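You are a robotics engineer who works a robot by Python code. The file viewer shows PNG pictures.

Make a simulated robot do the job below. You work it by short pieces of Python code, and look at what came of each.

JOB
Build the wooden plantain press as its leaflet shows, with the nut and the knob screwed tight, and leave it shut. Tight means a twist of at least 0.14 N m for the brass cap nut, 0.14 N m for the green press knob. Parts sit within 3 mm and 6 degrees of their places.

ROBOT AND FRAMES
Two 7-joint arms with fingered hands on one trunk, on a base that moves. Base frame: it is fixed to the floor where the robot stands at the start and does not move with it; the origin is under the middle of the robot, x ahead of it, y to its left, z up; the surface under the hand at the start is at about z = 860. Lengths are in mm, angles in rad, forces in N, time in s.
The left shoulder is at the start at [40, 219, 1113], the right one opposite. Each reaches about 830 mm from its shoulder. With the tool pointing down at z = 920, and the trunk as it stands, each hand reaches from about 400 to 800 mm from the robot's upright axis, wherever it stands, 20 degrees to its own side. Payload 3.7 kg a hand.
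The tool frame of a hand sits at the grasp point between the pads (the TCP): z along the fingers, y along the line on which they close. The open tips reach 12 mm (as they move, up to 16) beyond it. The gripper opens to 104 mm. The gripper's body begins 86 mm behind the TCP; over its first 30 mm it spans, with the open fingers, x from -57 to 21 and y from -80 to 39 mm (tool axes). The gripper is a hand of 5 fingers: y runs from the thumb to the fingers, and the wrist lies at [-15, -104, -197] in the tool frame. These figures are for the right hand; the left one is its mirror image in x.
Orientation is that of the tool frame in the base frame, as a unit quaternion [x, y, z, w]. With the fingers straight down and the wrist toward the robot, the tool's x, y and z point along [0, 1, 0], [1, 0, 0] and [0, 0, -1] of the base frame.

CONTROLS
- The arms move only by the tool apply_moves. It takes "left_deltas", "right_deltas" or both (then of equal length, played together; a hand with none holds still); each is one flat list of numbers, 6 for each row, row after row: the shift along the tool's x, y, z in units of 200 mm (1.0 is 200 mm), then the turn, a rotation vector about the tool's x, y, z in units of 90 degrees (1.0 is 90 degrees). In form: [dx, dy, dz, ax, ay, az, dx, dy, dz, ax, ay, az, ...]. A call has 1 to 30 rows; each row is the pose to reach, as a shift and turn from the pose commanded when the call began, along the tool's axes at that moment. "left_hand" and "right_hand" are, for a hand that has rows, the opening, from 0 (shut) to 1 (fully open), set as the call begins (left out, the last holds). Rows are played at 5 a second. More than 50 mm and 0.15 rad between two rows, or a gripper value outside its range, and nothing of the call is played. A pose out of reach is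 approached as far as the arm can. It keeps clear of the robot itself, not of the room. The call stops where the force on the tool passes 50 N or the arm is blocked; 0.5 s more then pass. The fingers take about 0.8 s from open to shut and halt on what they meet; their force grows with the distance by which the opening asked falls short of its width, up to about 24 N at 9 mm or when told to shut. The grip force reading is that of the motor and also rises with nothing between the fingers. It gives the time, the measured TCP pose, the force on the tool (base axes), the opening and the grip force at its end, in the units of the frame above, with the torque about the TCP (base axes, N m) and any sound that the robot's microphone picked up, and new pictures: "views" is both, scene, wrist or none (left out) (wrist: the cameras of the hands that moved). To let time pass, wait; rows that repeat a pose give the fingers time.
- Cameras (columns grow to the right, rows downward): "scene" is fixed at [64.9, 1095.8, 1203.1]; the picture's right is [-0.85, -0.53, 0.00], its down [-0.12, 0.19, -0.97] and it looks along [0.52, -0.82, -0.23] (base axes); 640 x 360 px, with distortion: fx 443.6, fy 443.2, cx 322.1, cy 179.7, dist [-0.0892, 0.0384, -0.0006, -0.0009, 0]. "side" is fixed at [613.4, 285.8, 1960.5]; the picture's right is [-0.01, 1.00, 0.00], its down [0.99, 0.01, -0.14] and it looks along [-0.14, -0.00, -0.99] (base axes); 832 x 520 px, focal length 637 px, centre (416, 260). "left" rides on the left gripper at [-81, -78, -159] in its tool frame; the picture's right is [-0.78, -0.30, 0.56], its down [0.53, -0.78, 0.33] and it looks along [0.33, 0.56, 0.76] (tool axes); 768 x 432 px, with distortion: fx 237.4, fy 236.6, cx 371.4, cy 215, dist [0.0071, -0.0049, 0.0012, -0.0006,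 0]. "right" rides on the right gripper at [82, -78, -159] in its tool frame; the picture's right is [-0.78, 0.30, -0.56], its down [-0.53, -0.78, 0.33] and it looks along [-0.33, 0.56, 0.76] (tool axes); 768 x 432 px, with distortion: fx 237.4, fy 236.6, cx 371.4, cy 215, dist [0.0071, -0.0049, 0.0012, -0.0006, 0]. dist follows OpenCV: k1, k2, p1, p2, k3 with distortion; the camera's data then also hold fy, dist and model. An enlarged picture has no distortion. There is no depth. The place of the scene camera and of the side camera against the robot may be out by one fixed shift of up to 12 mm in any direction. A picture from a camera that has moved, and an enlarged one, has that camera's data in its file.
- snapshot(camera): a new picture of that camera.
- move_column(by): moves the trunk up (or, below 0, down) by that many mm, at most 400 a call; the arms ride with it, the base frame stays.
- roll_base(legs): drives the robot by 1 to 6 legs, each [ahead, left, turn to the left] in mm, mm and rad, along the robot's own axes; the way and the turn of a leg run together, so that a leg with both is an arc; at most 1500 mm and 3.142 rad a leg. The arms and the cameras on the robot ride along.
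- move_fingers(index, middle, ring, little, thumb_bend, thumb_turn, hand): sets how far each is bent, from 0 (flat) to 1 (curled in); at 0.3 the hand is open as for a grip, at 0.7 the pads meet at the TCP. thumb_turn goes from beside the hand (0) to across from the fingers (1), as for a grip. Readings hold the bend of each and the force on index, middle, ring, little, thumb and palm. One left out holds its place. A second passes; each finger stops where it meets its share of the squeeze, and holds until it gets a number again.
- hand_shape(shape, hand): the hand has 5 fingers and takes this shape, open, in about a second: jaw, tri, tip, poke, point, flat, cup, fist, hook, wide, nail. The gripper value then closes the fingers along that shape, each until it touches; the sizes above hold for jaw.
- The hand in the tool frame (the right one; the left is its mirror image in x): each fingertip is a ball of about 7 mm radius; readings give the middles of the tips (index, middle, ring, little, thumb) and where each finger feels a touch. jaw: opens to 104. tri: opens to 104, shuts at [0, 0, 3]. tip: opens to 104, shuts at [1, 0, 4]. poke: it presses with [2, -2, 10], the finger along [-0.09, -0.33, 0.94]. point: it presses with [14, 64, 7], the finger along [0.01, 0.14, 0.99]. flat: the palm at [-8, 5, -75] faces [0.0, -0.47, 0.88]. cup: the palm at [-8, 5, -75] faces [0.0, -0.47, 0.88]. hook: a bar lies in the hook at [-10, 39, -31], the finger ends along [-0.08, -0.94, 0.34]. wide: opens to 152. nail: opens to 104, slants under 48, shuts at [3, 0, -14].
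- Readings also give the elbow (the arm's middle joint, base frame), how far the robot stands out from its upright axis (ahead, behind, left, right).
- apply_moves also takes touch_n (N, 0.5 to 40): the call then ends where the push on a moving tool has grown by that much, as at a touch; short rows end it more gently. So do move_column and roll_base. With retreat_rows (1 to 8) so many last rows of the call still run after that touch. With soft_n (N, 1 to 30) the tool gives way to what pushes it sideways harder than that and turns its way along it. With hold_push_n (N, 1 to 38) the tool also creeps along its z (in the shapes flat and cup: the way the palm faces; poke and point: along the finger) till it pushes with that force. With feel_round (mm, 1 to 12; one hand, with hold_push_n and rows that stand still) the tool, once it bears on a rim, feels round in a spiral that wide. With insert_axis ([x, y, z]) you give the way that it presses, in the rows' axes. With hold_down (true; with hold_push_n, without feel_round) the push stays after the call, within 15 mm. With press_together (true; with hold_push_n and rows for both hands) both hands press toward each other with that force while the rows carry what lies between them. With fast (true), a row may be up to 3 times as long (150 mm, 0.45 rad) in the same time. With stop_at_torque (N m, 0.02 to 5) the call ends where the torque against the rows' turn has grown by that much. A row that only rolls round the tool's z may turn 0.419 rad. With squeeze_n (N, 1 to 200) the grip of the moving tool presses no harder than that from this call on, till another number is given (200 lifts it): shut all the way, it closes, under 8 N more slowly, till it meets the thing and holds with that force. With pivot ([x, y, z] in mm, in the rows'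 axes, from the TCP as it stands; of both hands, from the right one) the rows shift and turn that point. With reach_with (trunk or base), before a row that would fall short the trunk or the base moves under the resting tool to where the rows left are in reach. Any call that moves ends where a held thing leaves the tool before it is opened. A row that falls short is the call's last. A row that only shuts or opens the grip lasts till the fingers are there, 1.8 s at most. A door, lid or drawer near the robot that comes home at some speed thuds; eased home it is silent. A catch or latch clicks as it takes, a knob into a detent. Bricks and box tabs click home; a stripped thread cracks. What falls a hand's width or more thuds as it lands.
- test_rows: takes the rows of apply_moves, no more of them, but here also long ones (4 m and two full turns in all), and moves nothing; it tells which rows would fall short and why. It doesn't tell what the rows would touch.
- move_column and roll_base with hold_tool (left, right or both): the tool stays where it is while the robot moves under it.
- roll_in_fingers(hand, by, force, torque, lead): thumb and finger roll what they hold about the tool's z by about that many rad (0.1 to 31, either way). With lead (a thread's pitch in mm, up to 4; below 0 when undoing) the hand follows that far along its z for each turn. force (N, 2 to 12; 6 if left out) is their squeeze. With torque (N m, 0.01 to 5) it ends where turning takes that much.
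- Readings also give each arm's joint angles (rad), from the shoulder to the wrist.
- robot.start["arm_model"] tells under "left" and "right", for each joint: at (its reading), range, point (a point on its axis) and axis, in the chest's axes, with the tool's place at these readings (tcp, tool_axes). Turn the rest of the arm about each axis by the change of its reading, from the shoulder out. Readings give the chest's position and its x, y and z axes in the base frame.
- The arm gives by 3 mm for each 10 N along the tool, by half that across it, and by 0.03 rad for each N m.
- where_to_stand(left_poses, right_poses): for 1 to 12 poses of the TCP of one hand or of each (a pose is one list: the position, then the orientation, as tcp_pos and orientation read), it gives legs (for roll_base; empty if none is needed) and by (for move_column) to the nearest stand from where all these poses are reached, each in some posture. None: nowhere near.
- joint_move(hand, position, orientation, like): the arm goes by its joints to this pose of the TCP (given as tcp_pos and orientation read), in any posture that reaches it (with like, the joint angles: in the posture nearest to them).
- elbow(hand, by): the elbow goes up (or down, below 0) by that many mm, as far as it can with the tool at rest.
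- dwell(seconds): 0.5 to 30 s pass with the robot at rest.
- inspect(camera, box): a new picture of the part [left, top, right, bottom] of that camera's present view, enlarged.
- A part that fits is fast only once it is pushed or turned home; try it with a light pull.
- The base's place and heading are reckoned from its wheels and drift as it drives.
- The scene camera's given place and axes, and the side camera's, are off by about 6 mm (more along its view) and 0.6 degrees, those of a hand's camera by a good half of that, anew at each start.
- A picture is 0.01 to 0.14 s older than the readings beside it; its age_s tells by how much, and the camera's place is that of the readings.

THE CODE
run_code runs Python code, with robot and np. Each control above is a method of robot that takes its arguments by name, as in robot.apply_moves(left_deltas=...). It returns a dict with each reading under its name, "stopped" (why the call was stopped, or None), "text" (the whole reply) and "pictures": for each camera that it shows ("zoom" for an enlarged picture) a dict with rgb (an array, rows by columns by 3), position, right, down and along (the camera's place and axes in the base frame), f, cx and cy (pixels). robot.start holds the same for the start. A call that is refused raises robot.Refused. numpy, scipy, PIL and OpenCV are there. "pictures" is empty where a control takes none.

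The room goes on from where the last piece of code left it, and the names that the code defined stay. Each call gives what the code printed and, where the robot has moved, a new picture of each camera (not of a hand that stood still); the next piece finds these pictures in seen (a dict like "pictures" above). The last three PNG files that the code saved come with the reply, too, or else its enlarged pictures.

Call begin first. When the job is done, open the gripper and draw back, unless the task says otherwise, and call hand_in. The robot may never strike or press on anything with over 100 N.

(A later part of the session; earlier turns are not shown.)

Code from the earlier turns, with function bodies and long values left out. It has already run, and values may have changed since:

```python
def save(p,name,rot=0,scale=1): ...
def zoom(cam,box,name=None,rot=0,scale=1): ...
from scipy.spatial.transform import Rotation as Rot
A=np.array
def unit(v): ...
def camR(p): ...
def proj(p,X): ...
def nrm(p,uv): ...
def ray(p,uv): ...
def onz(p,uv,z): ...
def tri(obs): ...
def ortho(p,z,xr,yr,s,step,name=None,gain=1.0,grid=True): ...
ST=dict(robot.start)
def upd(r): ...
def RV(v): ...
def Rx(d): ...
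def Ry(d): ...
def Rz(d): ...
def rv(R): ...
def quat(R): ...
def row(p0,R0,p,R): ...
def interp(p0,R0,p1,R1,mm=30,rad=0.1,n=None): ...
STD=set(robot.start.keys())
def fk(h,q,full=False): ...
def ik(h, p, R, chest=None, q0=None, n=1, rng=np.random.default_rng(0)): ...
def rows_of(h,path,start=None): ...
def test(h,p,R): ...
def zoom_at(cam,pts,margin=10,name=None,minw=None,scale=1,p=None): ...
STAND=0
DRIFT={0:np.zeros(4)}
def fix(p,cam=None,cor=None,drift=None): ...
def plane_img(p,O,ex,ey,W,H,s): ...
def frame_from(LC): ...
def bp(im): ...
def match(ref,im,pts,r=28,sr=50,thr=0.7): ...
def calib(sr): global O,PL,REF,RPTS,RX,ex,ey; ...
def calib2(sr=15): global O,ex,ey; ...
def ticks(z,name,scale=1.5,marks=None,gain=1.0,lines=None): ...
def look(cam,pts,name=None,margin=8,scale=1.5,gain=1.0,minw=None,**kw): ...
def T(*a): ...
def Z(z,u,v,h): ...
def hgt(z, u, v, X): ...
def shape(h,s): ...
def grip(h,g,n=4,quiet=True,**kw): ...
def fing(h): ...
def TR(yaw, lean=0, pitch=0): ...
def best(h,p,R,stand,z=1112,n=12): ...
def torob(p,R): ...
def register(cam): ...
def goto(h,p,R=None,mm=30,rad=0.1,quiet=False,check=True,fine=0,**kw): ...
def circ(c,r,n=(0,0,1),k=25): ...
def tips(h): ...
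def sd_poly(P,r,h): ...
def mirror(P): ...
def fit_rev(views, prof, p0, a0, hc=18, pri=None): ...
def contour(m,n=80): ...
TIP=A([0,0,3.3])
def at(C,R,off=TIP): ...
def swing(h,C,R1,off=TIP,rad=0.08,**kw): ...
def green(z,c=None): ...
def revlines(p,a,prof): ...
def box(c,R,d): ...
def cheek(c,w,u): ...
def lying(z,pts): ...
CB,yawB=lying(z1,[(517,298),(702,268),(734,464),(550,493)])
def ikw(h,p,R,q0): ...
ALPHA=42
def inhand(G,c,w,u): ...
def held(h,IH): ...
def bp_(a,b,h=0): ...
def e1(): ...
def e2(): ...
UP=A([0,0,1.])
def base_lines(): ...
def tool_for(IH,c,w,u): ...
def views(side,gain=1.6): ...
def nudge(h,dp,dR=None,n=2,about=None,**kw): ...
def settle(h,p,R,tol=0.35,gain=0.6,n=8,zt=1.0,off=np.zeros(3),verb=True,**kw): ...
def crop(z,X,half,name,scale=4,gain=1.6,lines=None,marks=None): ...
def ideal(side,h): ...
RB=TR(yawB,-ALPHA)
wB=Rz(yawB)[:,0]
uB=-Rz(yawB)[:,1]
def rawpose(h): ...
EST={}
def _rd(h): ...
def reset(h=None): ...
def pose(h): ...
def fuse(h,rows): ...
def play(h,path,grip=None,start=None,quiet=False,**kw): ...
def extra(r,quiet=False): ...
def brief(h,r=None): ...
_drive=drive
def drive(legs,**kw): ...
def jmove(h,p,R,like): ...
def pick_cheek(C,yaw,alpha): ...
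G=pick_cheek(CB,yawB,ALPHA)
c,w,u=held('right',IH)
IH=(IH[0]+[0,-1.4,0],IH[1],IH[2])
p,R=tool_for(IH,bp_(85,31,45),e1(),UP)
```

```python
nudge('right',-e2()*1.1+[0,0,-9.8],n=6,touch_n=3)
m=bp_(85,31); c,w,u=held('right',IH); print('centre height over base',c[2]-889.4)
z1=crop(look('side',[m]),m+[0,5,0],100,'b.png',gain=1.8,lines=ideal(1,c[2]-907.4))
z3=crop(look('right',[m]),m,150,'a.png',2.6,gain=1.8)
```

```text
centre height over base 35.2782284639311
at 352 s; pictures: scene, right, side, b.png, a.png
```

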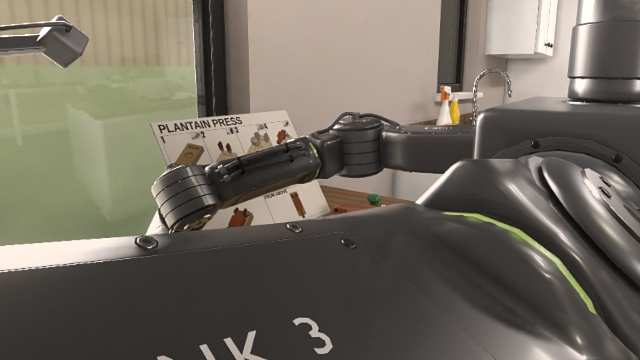

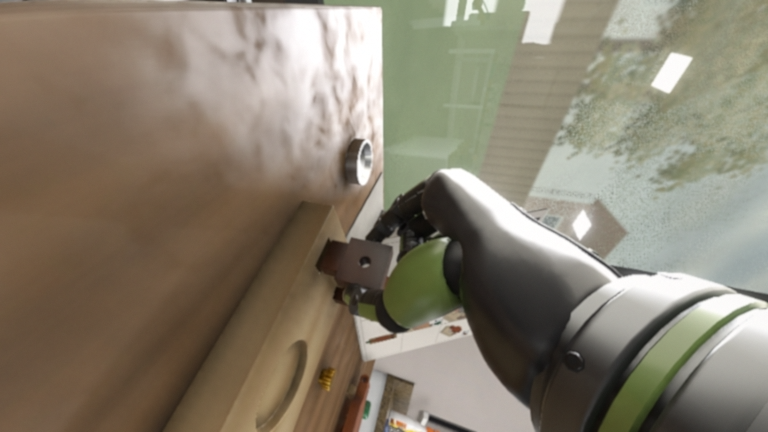

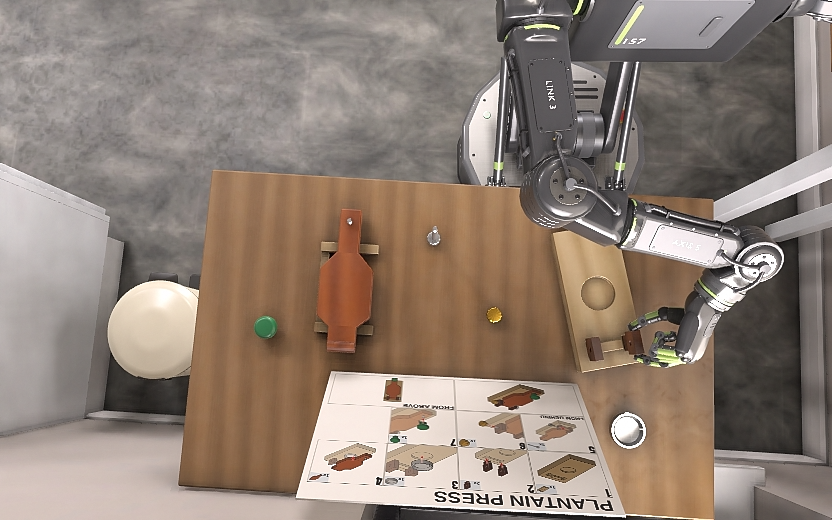

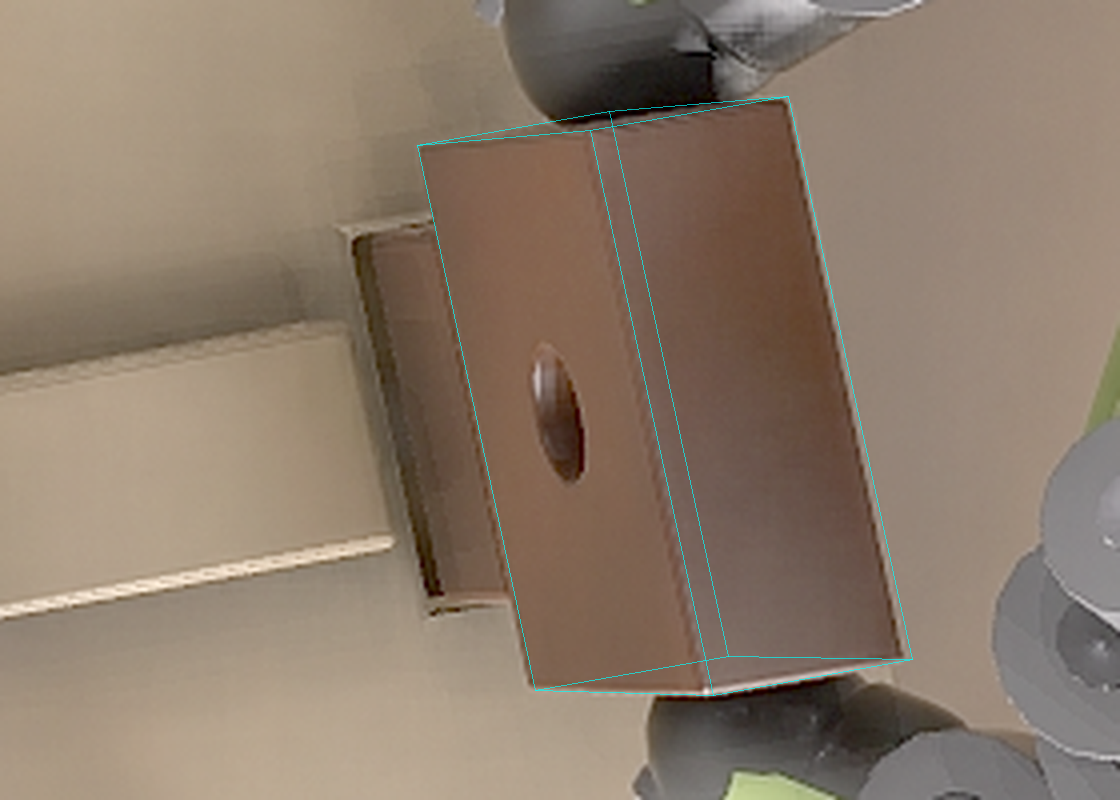

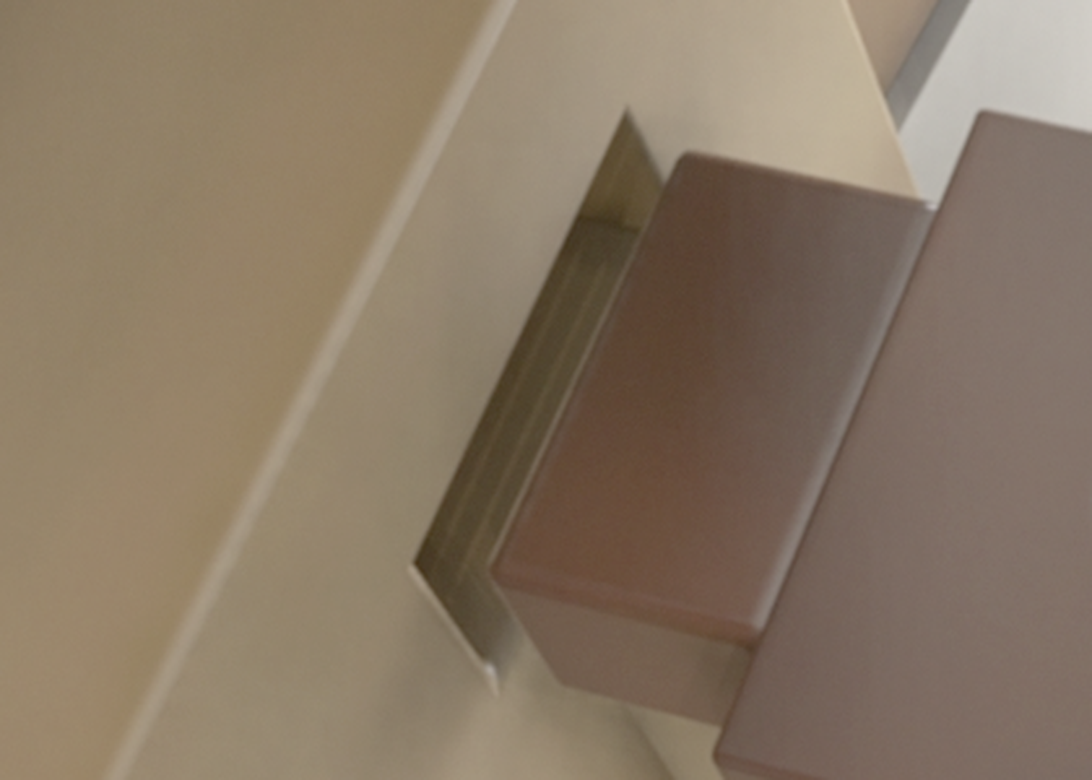

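```python
r=nudge('right',e2()*0.15+[0,0,-20],n=20,touch_n=5)
c,w,u=held('right',IH); print('centre height over base',c[2]-889.4); brief('right')
z1=crop(look('side',[m]),m+[0,5,0],100,'b.png',gain=1.8,lines=ideal(1,c[2]-907.4))
z3=crop(look('right',[m+[0,0,15]]),m+[0,0,15],190,'a.png',2,gain=1.8)
```

```text
centre height over base 15.681266910434601
right t 358.5 p [599.76 634.1  908.38] z [ 0.12 -0.73 -0.67] y [0.99 0.16 0.  ] F [-0.3, 0.7, 4.6] M [0.01, 0.02, -0.04] open 32.0 gf 13.0 ff [8.1, 0.0, 0.0, 0.0, 8.0, 0.1]
at 360 s; pictures: scene, right, side, b.png, a.png
```

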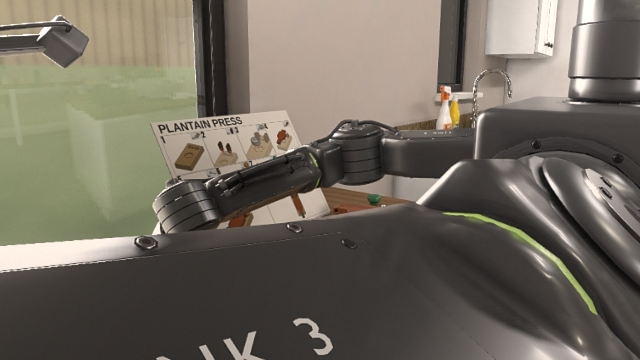

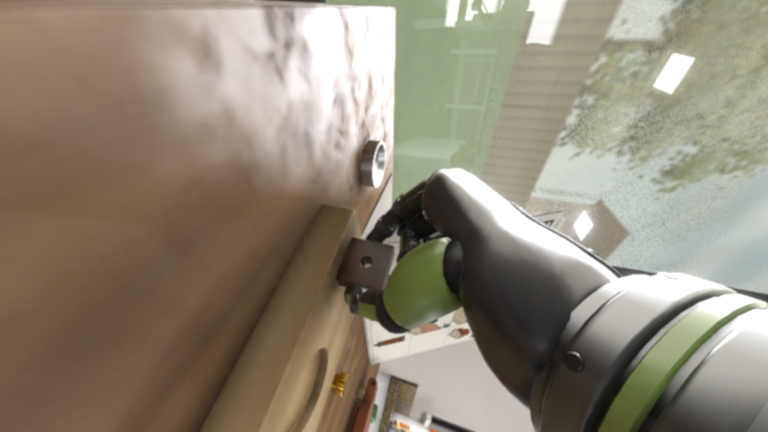

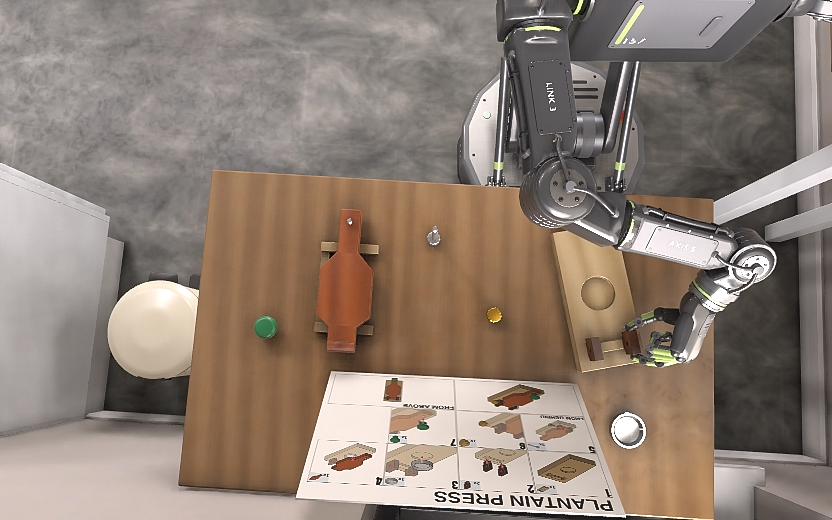

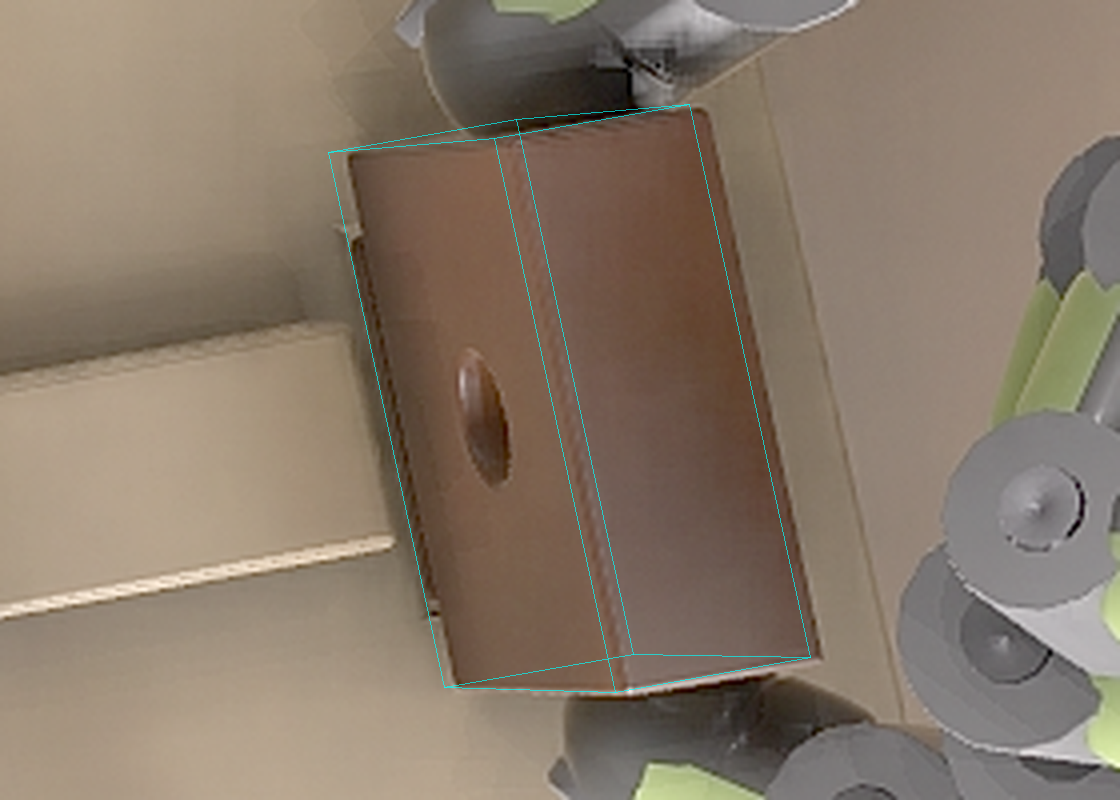

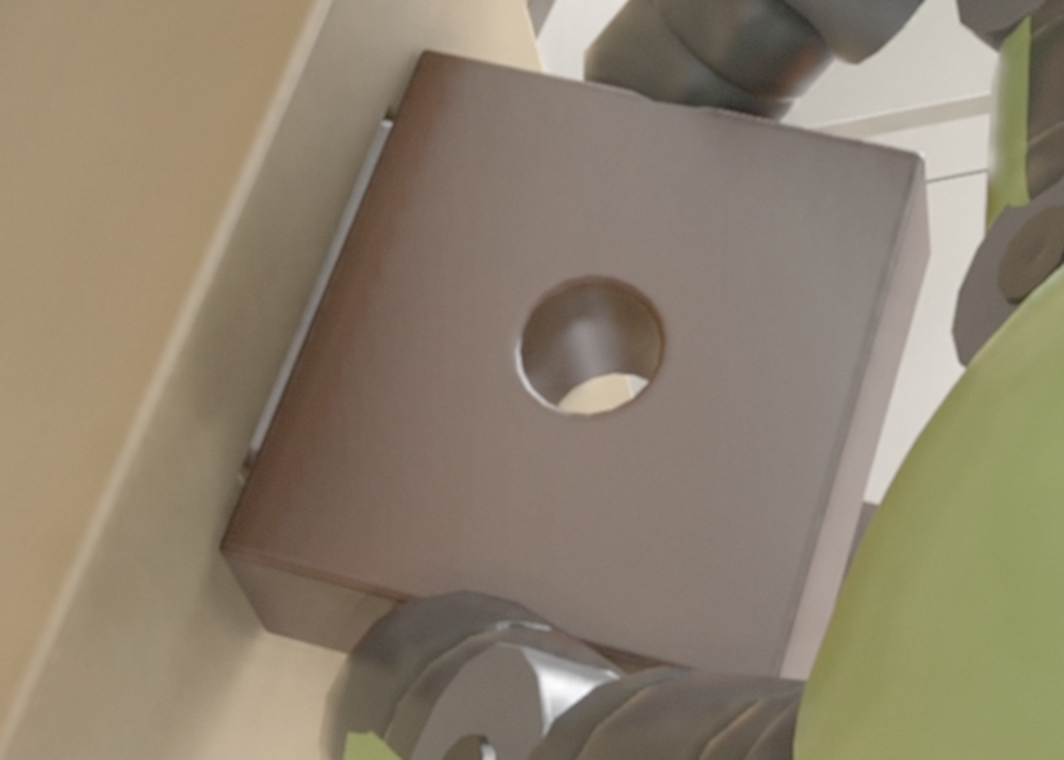

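```python
nudge('right',[0,0,1.2],n=1)
grip('right',0.52,n=5)
nudge('right',[0,0,55],n=6)
goto('right',bp_(75,0,100),TR(10,0),mm=25,rad=0.08)
shape('right','poke'); fing('right')
POKE=A([2,-2,10.])
def press_top(h,X,R,F,off):
    goto(h,at(X+[0,0,20],R,off),R,mm=12,quiet=True)
    goto(h,at(X+[0,0,5],R,off),R,mm=5,quiet=True)
    r=nudge(h,[0,0,-12],n=10,touch_n=2); z0=pose(h)[0][2]
    r=nudge(h,[0,0,-14],n=14,touch_n=F); z1=pose(h)[0][2]; fing(h)
    print('touch z',z0,'pressed z',z1)
    nudge(h,[0,0,25],n=5)
Rp=TR(10,0,10)
press_top('right',bp_(85,31,36),Rp,15,POKE)
press_top('right',bp_(85,-31,36),Rp,15,POKE)
goto('right',[520,470,1020],TR(10,0),mm=25)
z3=look('right',[bp_(85,40,20),bp_(85,-40,20)],'a.png',gain=1.6,lines=ideal(1,0)[:2]+ideal(-1,0)[:2])
z1=look('side',[bp_(85,40,20),bp_(85,-40,20)],'b.png',gain=1.6,lines=ideal(1,0)[:2]+ideal(-1,0)[:2]+base_lines())
```

```text
right t 368.8 p [594.4  597.82 989.67] z [-0. -0. -1.] y [ 0.99  0.17 -0.  ] F [-0.5, 0.4, 0.7] M [0.01, -0.01, -0.01] open 54.8 gf 0.1 ff [0.0, 0.0, 0.1, 0.0, 0.1, 0.0] 
   err [0.24 0.1  0.27] 0.08 q [1.442, 0.438, -1.166, 1.663, 0.942, -1.553, 0.92] elbow [366.2, 307.9, 1084.8]
poke 0.0 [0.7, 0.92, 0.93, 0.92, 1.0, 0.92] [[1.9, 2.2, 3.5], [-9.3, -3.8, -45.5], [-25.7, -7.3, -51.5], [-38.6, -8.4, -56.1], [11.7, 1.6, -39.0]]
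right t 375.1 p [598.53 628.84 935.3 ] z [ 0.17  0.03 -0.99] y [0.97 0.17 0.17] F [0.4, 0.1, 0.8] M [-0.01, -0.01, 0.0] open 0.0 gf 0.0 ff [0.0, 0.1, 0.0, 0.0, 0.0, 0.0] STOP stopped in row 6 (right hand): the force on the tool changed by as much as was asked; the 
right t 378.2 p [600.13 628.15 936.4 ] z [ 0.18  0.03 -0.98] y [0.97 0.18 0.18] F [-0.2, 0.1, 3.2] M [0.03, -0.06, -0.02] open 0.0 gf 0.1 ff [2.8, 0.0, 0.1, 0.0, 0.0, 0.0] STOP stopped in row 13 (right hand): the force on the tool changed by as much as was asked; the
   >> right_touch: [[4.2, 7.3, 12.1], -, -, -, -]
poke 0.0 [0.69, 0.93, 0.95, 0.96, 1.0, 1.0] [[1.9, 3.6, 4.4], [-9.6, -4.2, -47.5], [-24.5, -7.8, -55.0], [-37.2, -9.5, -60.7], [6.1, -3.1, -41.0]]
touch z 935.3 pressed z 936.4
right t 384.9 p [608.23 567.69 935.3 ] z [ 0.16  0.03 -0.99] y [0.97 0.16 0.17] F [-1.4, -1.3, 1.6] M [-0.02, 0.02, 0.0] open 0.0 gf 0.0 ff [1.6, 0.0, 0.0, 0.0, 0.0, 0.0] STOP stopped in row 6 (right hand): the force on the tool changed by as much as was asked; the 
   >> right_touch: [[5.2, 4.0, 10.8], -, -, -, -]
right t 388.1 p [612.03 567.11 935.7 ] z [ 0.18  0.03 -0.98] y [0.97 0.16 0.18] F [0.2, -0.3, -0.6] M [-0.01, -0.02, 0.02] open 0.0 gf 0.0 ff [0.4, 0.0, 0.0, 0.1, 0.0, 0.0] STOP stopped in row 13 (right hand): the force on the tool changed by as much as was asked; the
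poke 0.0 [0.73, 0.93, 0.95, 0.96, 1.0, 1.0] [[2.8, -6.0, 1.4], [-9.6, -4.2, -47.5], [-24.5, -7.8, -55.0], [-37.2, -9.5, -60.7], [6.1, -3.1, -41.0]]
touch z 935.3 pressed z 935.7
right t 391.6 p [ 520.24  469.79 1019.93] z [ 0.  0. -1.] y [0.98 0.17 0.  ] F [0.4, 0.1, 0.7] M [0.0, -0.03, 0.02] open 0.0 gf 0.1 ff [0.0, 0.0, 0.0, 0.1, 0.0, 0.0] 
   err [ 0.24 -0.21 -0.07] 0.11 q [1.388, 0.88, -1.009, 2.04, 1.134, -1.587, 0.848] elbow [289.0, 190.3, 1094.6]
at 393 s; pictures: scene, right, side, a.png, b.png
```

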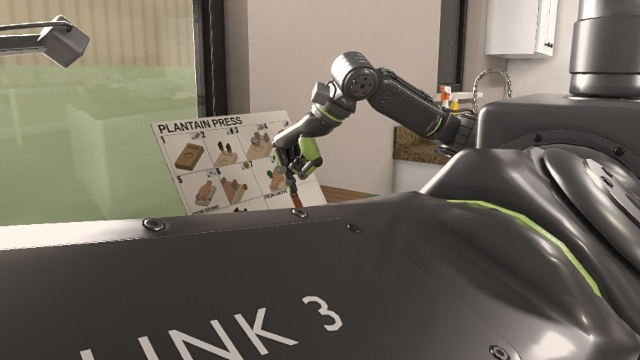

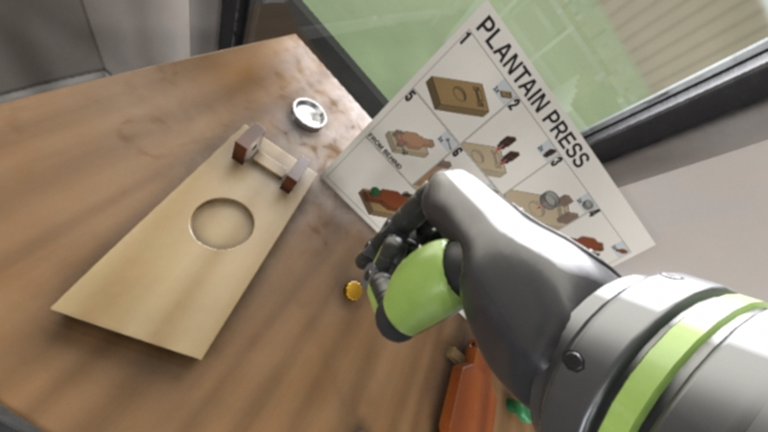

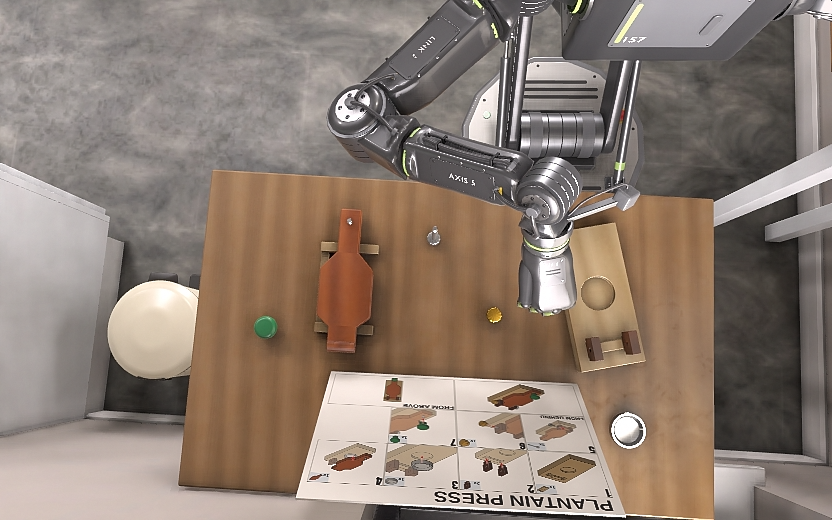

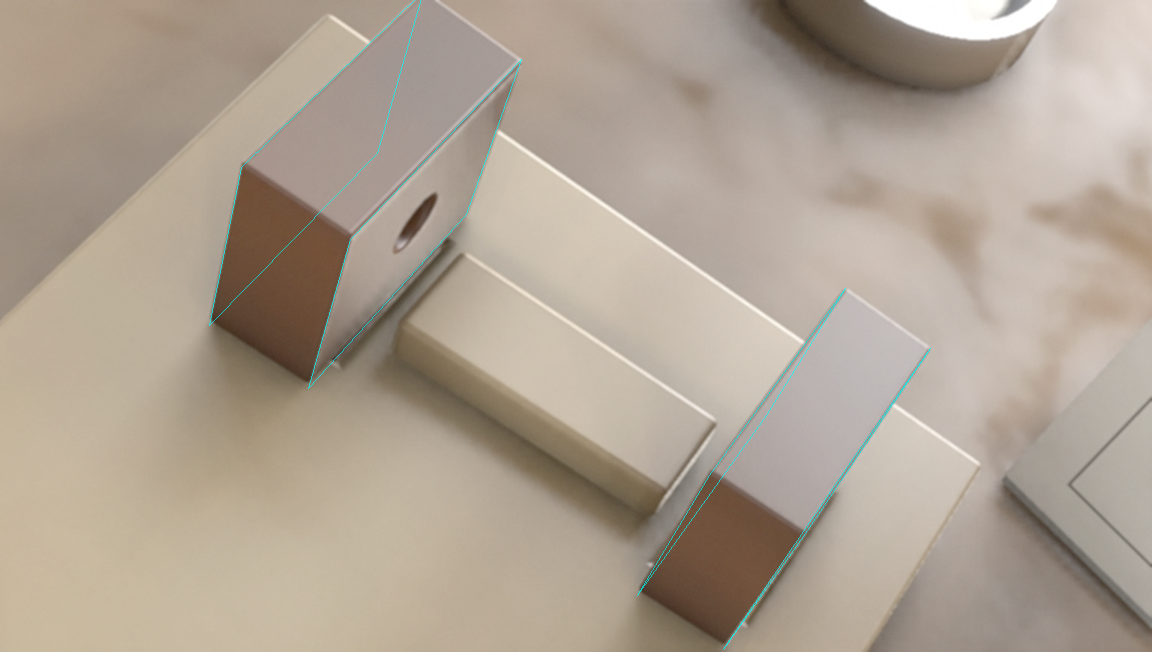

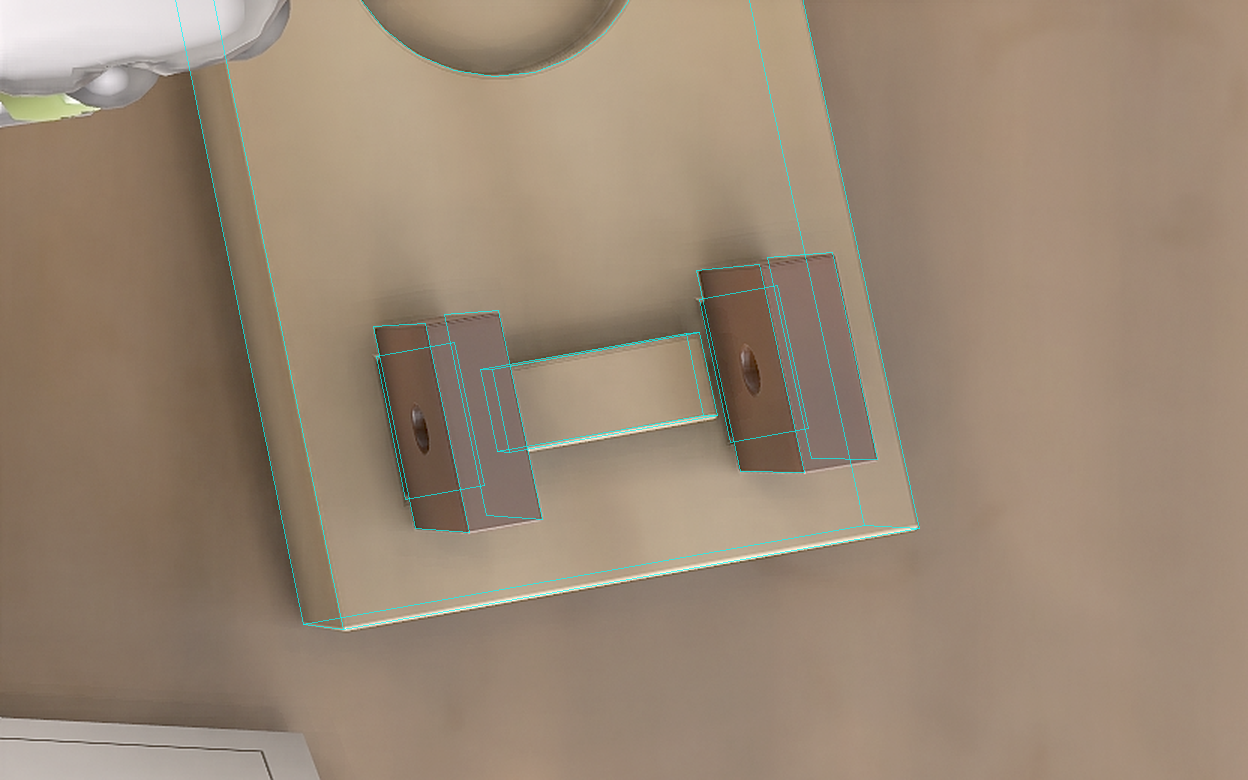

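```python
shape('right','jaw')
goto('right',[500,280,1080],TR(30,0),mm=30)
shape('left','tri'); grip('left',0.75); reset('left')
CUP=A([745.0,630.6,871.5]); RC=TR(0)
print(ST['left_joint angles']); 
print(test('left',[600,800,1080],TR(0,0,10)))
goto('left',[600,800,1080],TR(0,0,10),mm=25)
register('left')
print(test('left',[740,640,960],RC))
```

```text
right t 398.4 p [ 500.28  280.15 1079.43] z [-0.  0. -1.] y [0.87 0.5  0.  ] F [-0.2, 0.1, -0.3] M [0.03, -0.02, 0.0] open 103.1 gf 0.0 ff [0.1, 0.0, 0.1, 0.1, 0.1, 0.1] 
   err [ 0.28  0.15 -0.57] 0.17 q [1.346, 1.265, -0.768, 1.696, 1.653, -1.517, -0.098] elbow [179.8, 126.2, 1114.3]
[-0.878, 1.777, 1.255, 1.998, 1.299, -0.89, 0.607]
every row is in reach
left fingertips at the last pose, as now bent (base frame): [[646.0, 781.0, 1085.0], [646.0, 798.0, 1085.0], [584.0, 814.0, 1134.0], [581.0, 826.0, 1140.0], [554.0, 790.0, 1069.0]]
left t 403.5 p [ 600.6   799.88 1080.2 ] z [ 0.17  0.   -0.98] y [ 0.98 -0.    0.17] F [0.0, 1.0, -0.6] M [0.01, 0.0, 0.02] open 77.5 gf 0.1 ff [0.0, 0.0, 0.1, 0.0, 0.0, 0.0] 
   err [ 0.6  -0.12  0.2 ] 0.12 q [-0.913, 2.487, 1.14, 1.794, 1.299, -1.091, 1.234] elbow [287.8, 1043.2, 1278.4]
register left 14 drift [4.59 7.27 4.73] view err [-0.05 -0.11 -0.16  1.36  1.27 -1.65] rms 0.2
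left hand would fall short: row 2, 3, 4, 5, 6, 7, 8, 9, 10 (row 2: joint 1, 2 at its end (1 is at the shoulder); short by 5.0 mm and 0.0 rad; another posture of the arm reaches the last pose; with reach_with the robot looks for a place from which the rows are in reach)
left fingertips at the last pose, as now bent (base frame): [[785.0, 621.0, 956.0], [785.0, 638.0, 956.0], [732.0, 654.0, 1015.0], [731.0, 666.0, 1022.0], [692.0, 630.0, 957.0]]
at 404 s; pictures: scene, right, left, side, 465_zoom.png
```

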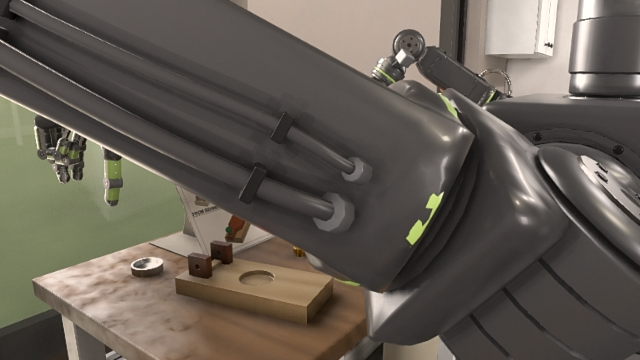

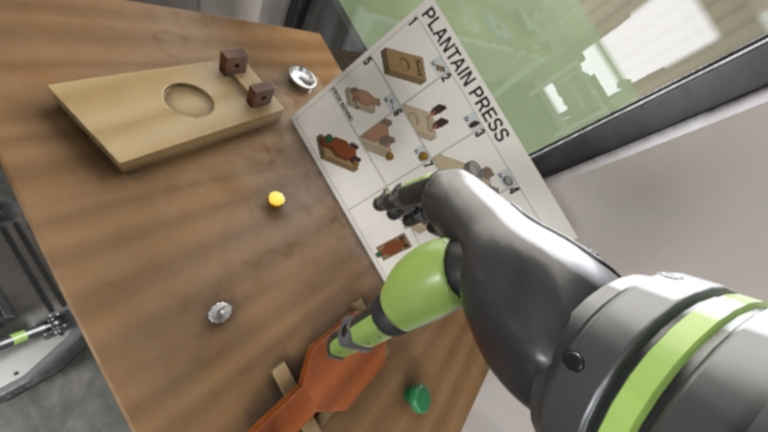

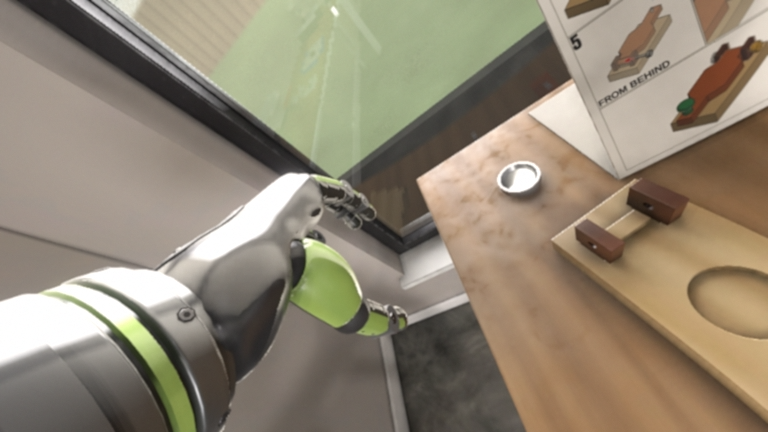

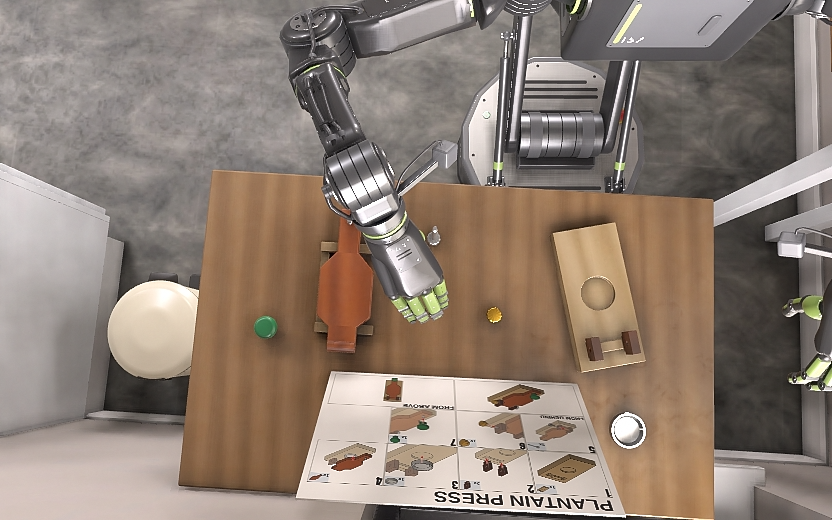

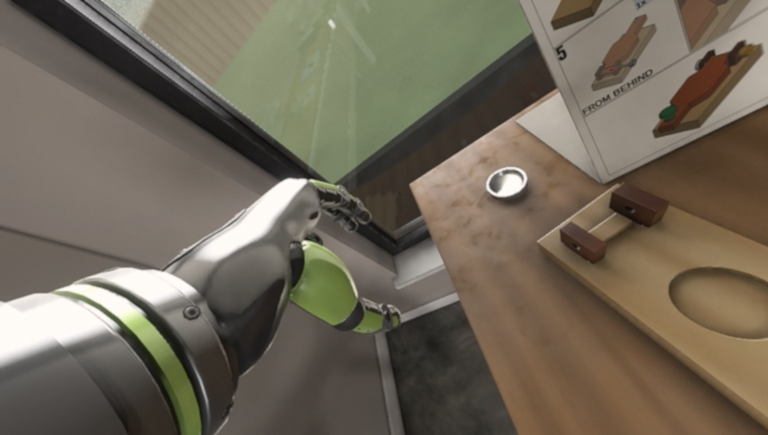

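```python
def jpath(h,q0,q1,n=6):
    cp=A(ST['chest position']); cR=A(ST['chest axes']).T
    for s in np.linspace(0,1,n+1):
        p,R,pts=fk(h,A(q0)*(1-s)+A(q1)*s,True); print('   ',round(s,2),'tcp',(cR@p+cp).round(),'wrist',(cR@pts[5]+cp).round(),'elbow',(cR@pts[3]+cp).round())
pt,Rt=[560,930,1100],TR(-10,0,15)
q0=ikw('left',pt,Rt,ST['left_joint angles']); q1=ikw('left',pt,Rt,[1.8,1.2,-1.4,1.9,1.3,-1.1,0.5])
jpath('left',q0,q1)
```

```text
ik 0.0 [-0.83  1.98  1.15  1.94  1.39 -0.97  0.7 ] [ 189. 1145. 1213.] 0.32
ik 0.0 [ 1.82  1.19 -1.39  1.94  1.29 -1.17  0.65] [ 210. 1148. 1161.] 0.57
    0.0 tcp [ 560.  920. 1100.] wrist [ 413.  962. 1264.] elbow [ 189. 1145. 1213.]
    0.17 tcp [ 538. 1017. 1114.] wrist [ 382. 1026. 1273.] elbow [ 130. 1163. 1209.]
    0.33 tcp [ 516. 1071. 1102.] wrist [ 358. 1074. 1260.] elbow [  95. 1174. 1176.]
    0.5 tcp [ 514. 1072. 1078.] wrist [ 356. 1090. 1235.] elbow [  95. 1179. 1134.]
    0.67 tcp [ 531. 1029. 1065.] wrist [ 377. 1069. 1222.] elbow [ 128. 1175. 1109.]
    0.83 tcp [ 550.  968. 1074.] wrist [ 402. 1020. 1233.] elbow [ 174. 1164. 1117.]
    1.0 tcp [ 560.  920. 1100.] wrist [ 413.  962. 1264.] elbow [ 210. 1148. 1161.]
at 404 s; pictures: none, as the robot has not moved
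```

```python
goto('left',pt,Rt,mm=25)
jmove('left',pt,Rt,q1)
goto('left',[680,720,1020],RC,mm=25)
goto('left',[CUP[0],CUP[1],960],RC,mm=20)
goto('left',[CUP[0],CUP[1],905],RC,mm=10,touch_n=4)
z3=look('left',[CUP,CUP+[0,0,30]],'a.png',minw=300,gain=1.2,marks=tips('left'),lines=[circ([CUP[0],CUP[1],874.6],28.6)])
```

```text
left t 405.9 p [ 560.21  930.24 1100.53] z [ 0.25 -0.04 -0.97] y [ 0.95 -0.17  0.26] F [0.2, 0.1, 0.1] M [0.01, 0.03, -0.03] open 77.5 gf 0.1 ff [0.1, 0.1, 0.1, 0.0, 0.0, 0.0] 
   err [0.21 0.24 0.53] 0.13 q [-0.782, 1.995, 1.098, 1.941, 1.401, -0.958, 0.714] elbow [187.0, 1143.2, 1217.1]
left t 411.7 p [ 560.07  930.04 1099.83] z [ 0.25 -0.05 -0.97] y [ 0.95 -0.17  0.26] F [0.5, -0.7, 0.8] M [-0.02, 0.01, -0.03] open 77.5 gf 0.0 ff [0.0, 0.1, 0.1, 0.1, 0.0, 0.0] 
   q [1.665, 1.171, -1.218, 1.953, 1.248, -1.216, 0.641] elbow [211.5, 1149.7, 1151.2]
left t 414.5 p [ 679.64  719.62 1019.6 ] z [ 0.  0. -1.] y [1. 0. 0.] F [0.4, 0.4, 0.5] M [0.01, -0.03, 0.01] open 77.5 gf 0.0 ff [0.1, 0.1, 0.1, 0.1, 0.0, 0.1] 
   err [-0.36 -0.38 -0.4 ] 0.1 q [1.649, 0.309, -1.384, 1.22, 1.058, -1.389, 0.911] elbow [384.2, 944.4, 1152.3]
left t 417.1 p [745.08 630.73 960.2 ] z [ 0.  0. -1.] y [1. 0. 0.] F [-1.0, 0.4, -1.1] M [0.03, -0.01, 0.01] open 77.5 gf 0.1 ff [0.0, 0.0, 0.0, 0.0, 0.1, 0.1] 
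   err [0.08 0.13 0.2 ] 0.05 q [1.593, -0.192, -1.396, 0.4, 1.04, -1.124, 0.663] elbow [381.0, 783.3, 1136.7]
left t 419.8 p [745.08 630.87 904.98] z [ 0.  0. -1.] y [1. 0. 0.] F [0.2, -0.7, -0.3] M [-0.01, 0.02, -0.02] open 77.5 gf 0.0 ff [0.0, 0.0, 0.1, 0.0, 0.0, 0.0] 
   err [ 0.08  0.27 -0.02] 0.07 q [1.497, -0.185, -1.414, 0.415, 0.983, -1.047, 0.707] elbow [384.2, 786.1, 1104.2]
at 420 s; pictures: scene, left, side, a.png
```

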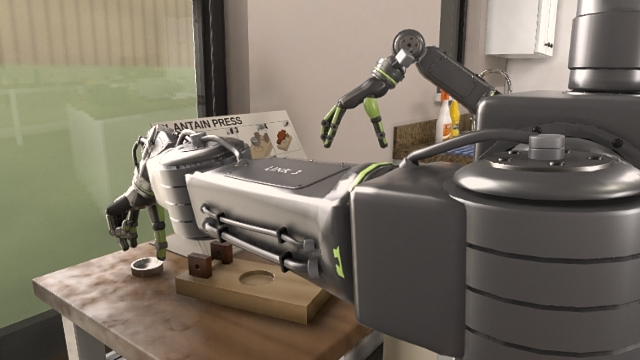

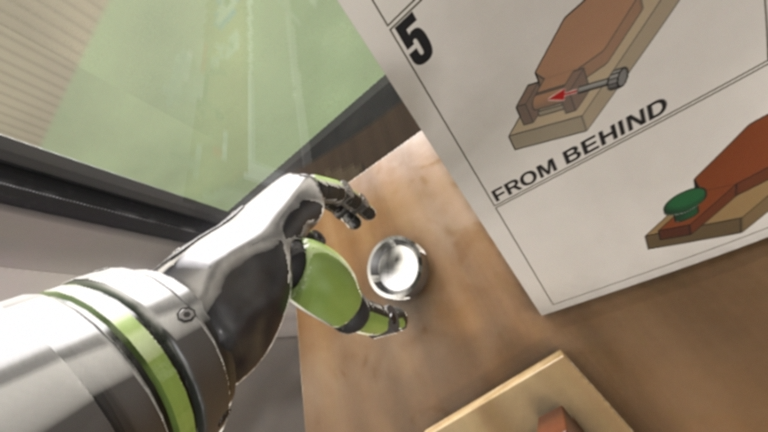

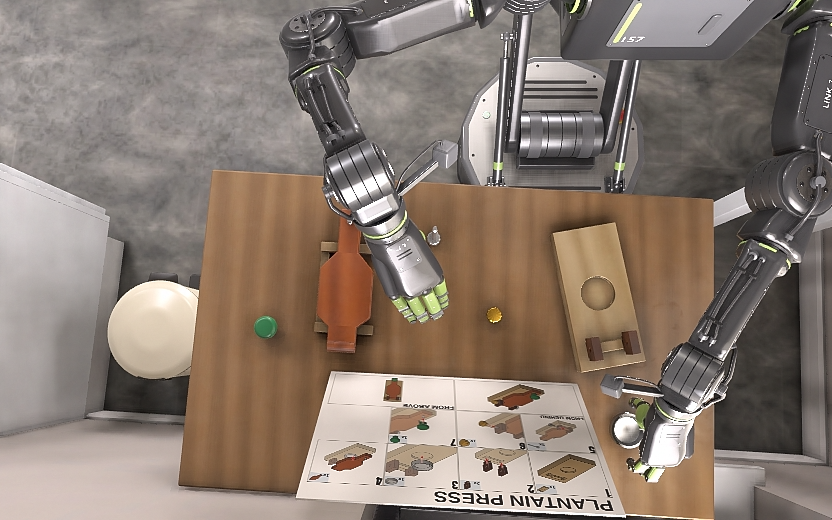

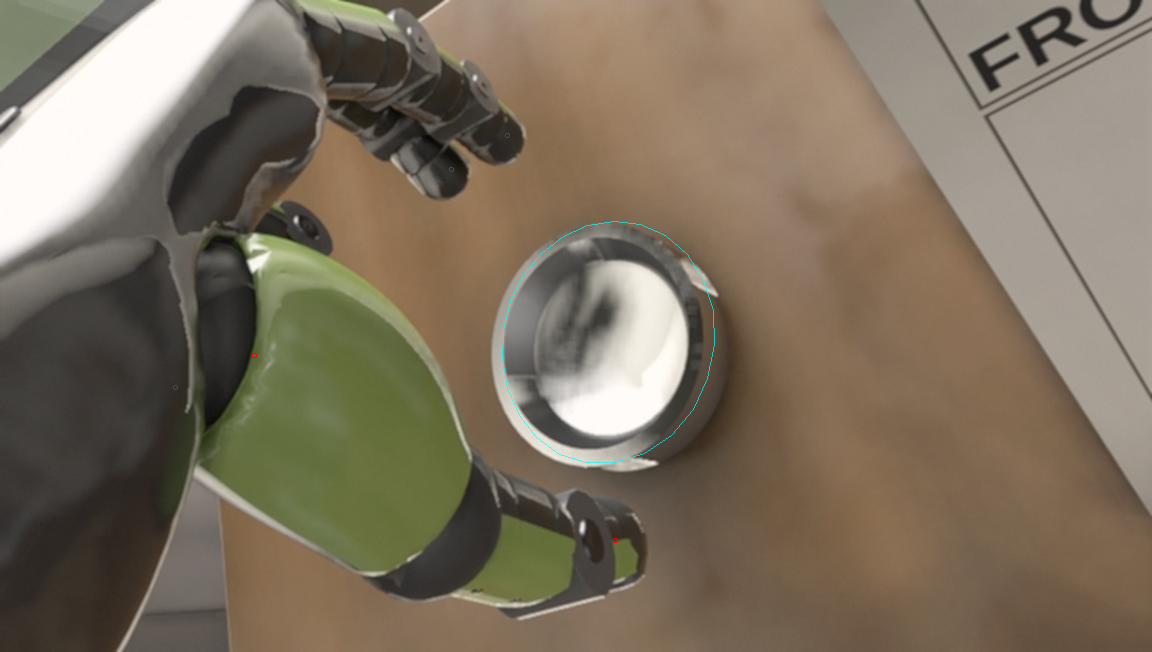

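```python
L=[circ([CUP[0],CUP[1],874.6],28.6)]
z2=look('scene',[CUP,CUP+[0,0,40]],'a.png',gain=1.2,marks=tips('left'),lines=L)
z1=look('side',[CUP,CUP+[0,0,40]],'b.png',gain=1.2,marks=tips('left'),lines=L)
print(pose('left')[0],rawpose('left')[0], z3['position'], pose('left')[0]+pose('left')[1]@[-81,-78,-159])
```

```text
[745.08 630.87 904.98] [745.34 631.68 904.9 ] [ 665.3   550.64 1067.31] [ 667.12  549.72 1063.92]
at 420 s; pictures: a.png, b.png
```

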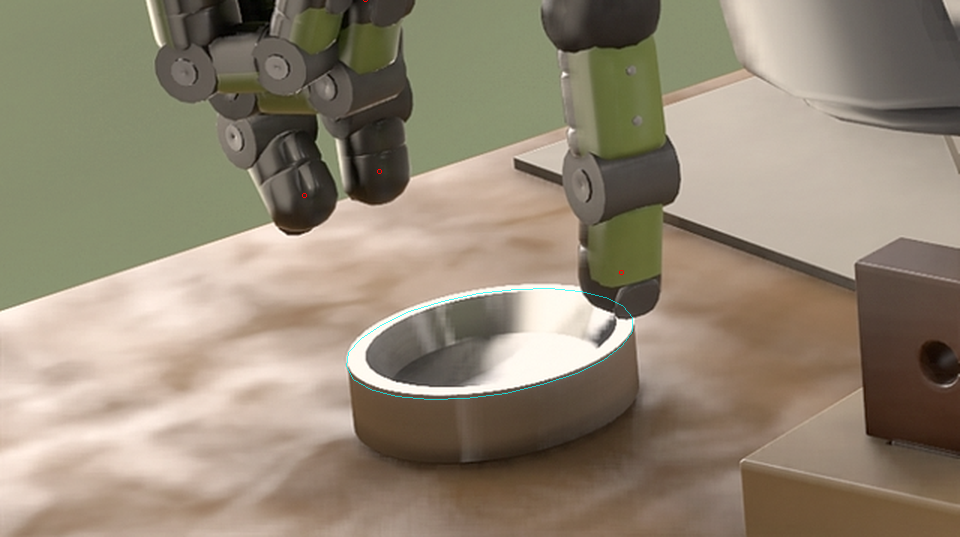

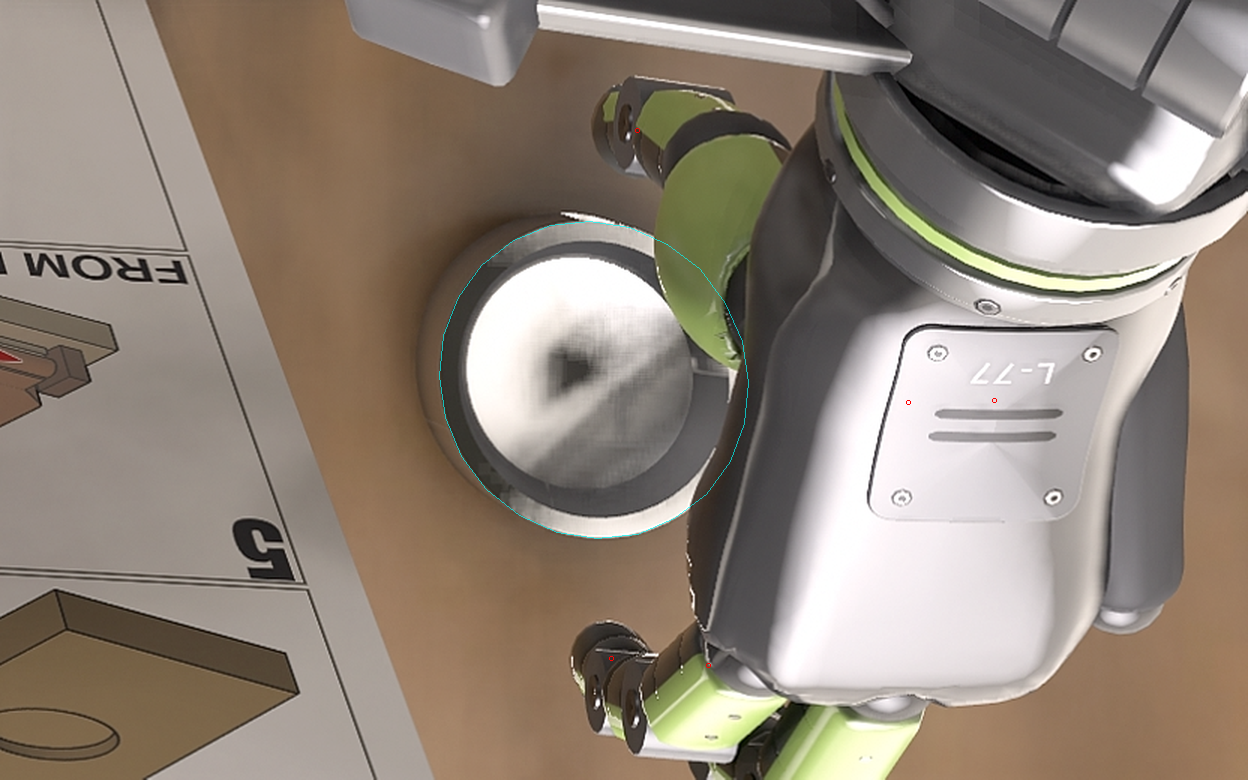

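```python
r=goto('left',[CUP[0],CUP[1]+1.0,875.3],RC,mm=4,touch_n=3)
grip('left',0,n=6,squeeze_n=10,quiet=False); fing('left')
nudge('left',[0,0,25],n=5); p,R=pose('left'); brief('left')
cc=p+[0,-1,0]
z2=look('scene',[cc],'a.png',gain=1.2,lines=[circ([cc[0],cc[1],cc[2]-0.1],28.6)])
z3=look('left',[cc],'b.png',minw=260,gain=1.2)
```

```text
left t 422.4 p [744.71 631.55 875.22] z [-0. -0. -1.] y [ 1. -0.  0.] F [0.7, 0.3, -0.5] M [-0.01, -0.02, -0.02] open 77.5 gf 0.1 ff [0.0, 0.0, 0.0, 0.0, 0.0, 0.1] 
   err [-0.29 -0.05 -0.08] 0.06 q [1.449, -0.206, -1.414, 0.363, 0.965, -0.99, 0.688] elbow [379.9, 779.6, 1092.6]
left t 424.8 p [744.71 631.55 875.22] z [-0. -0. -1.] y [ 1. -0.  0.] F [0.5, 0.2, 0.5] M [0.0, -0.01, 0.01] open 48.4 gf 9.2 ff [5.2, 4.6, 0.0, 0.0, 9.9, 0.1] 
   >> left_mean force: [-0.08, -0.03, 0.09] | left_touch: [[-8.9, 27.1, 4.4], [6.4, 26.2, 4.9], -, -, [0.3, -28.0, 3.0]] | right_mean force: [0.02, -0.06, 0.0]
tri 48.4 [0.51, 0.52, 1.0, 1.0, 0.51, 1.0] [[-9.0, 31.2, 4.3], [7.8, 30.9, 3.4], [25.3, -7.6, -63.5], [36.2, -7.1, -68.3], [0.4, -34.4, 2.9]]
left t 426.3 p [744.89 631.76 900.2 ] z [-0. -0. -1.] y [ 1. -0.  0.] F [0.0, -0.1, -0.8] M [-0.02, -0.03, -0.01] open 48.4 gf 9.6 ff [5.4, 4.5, 0.1, 0.0, 9.9, 0.0]
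at 426 s; pictures: scene, left, side, a.png, b.png
```

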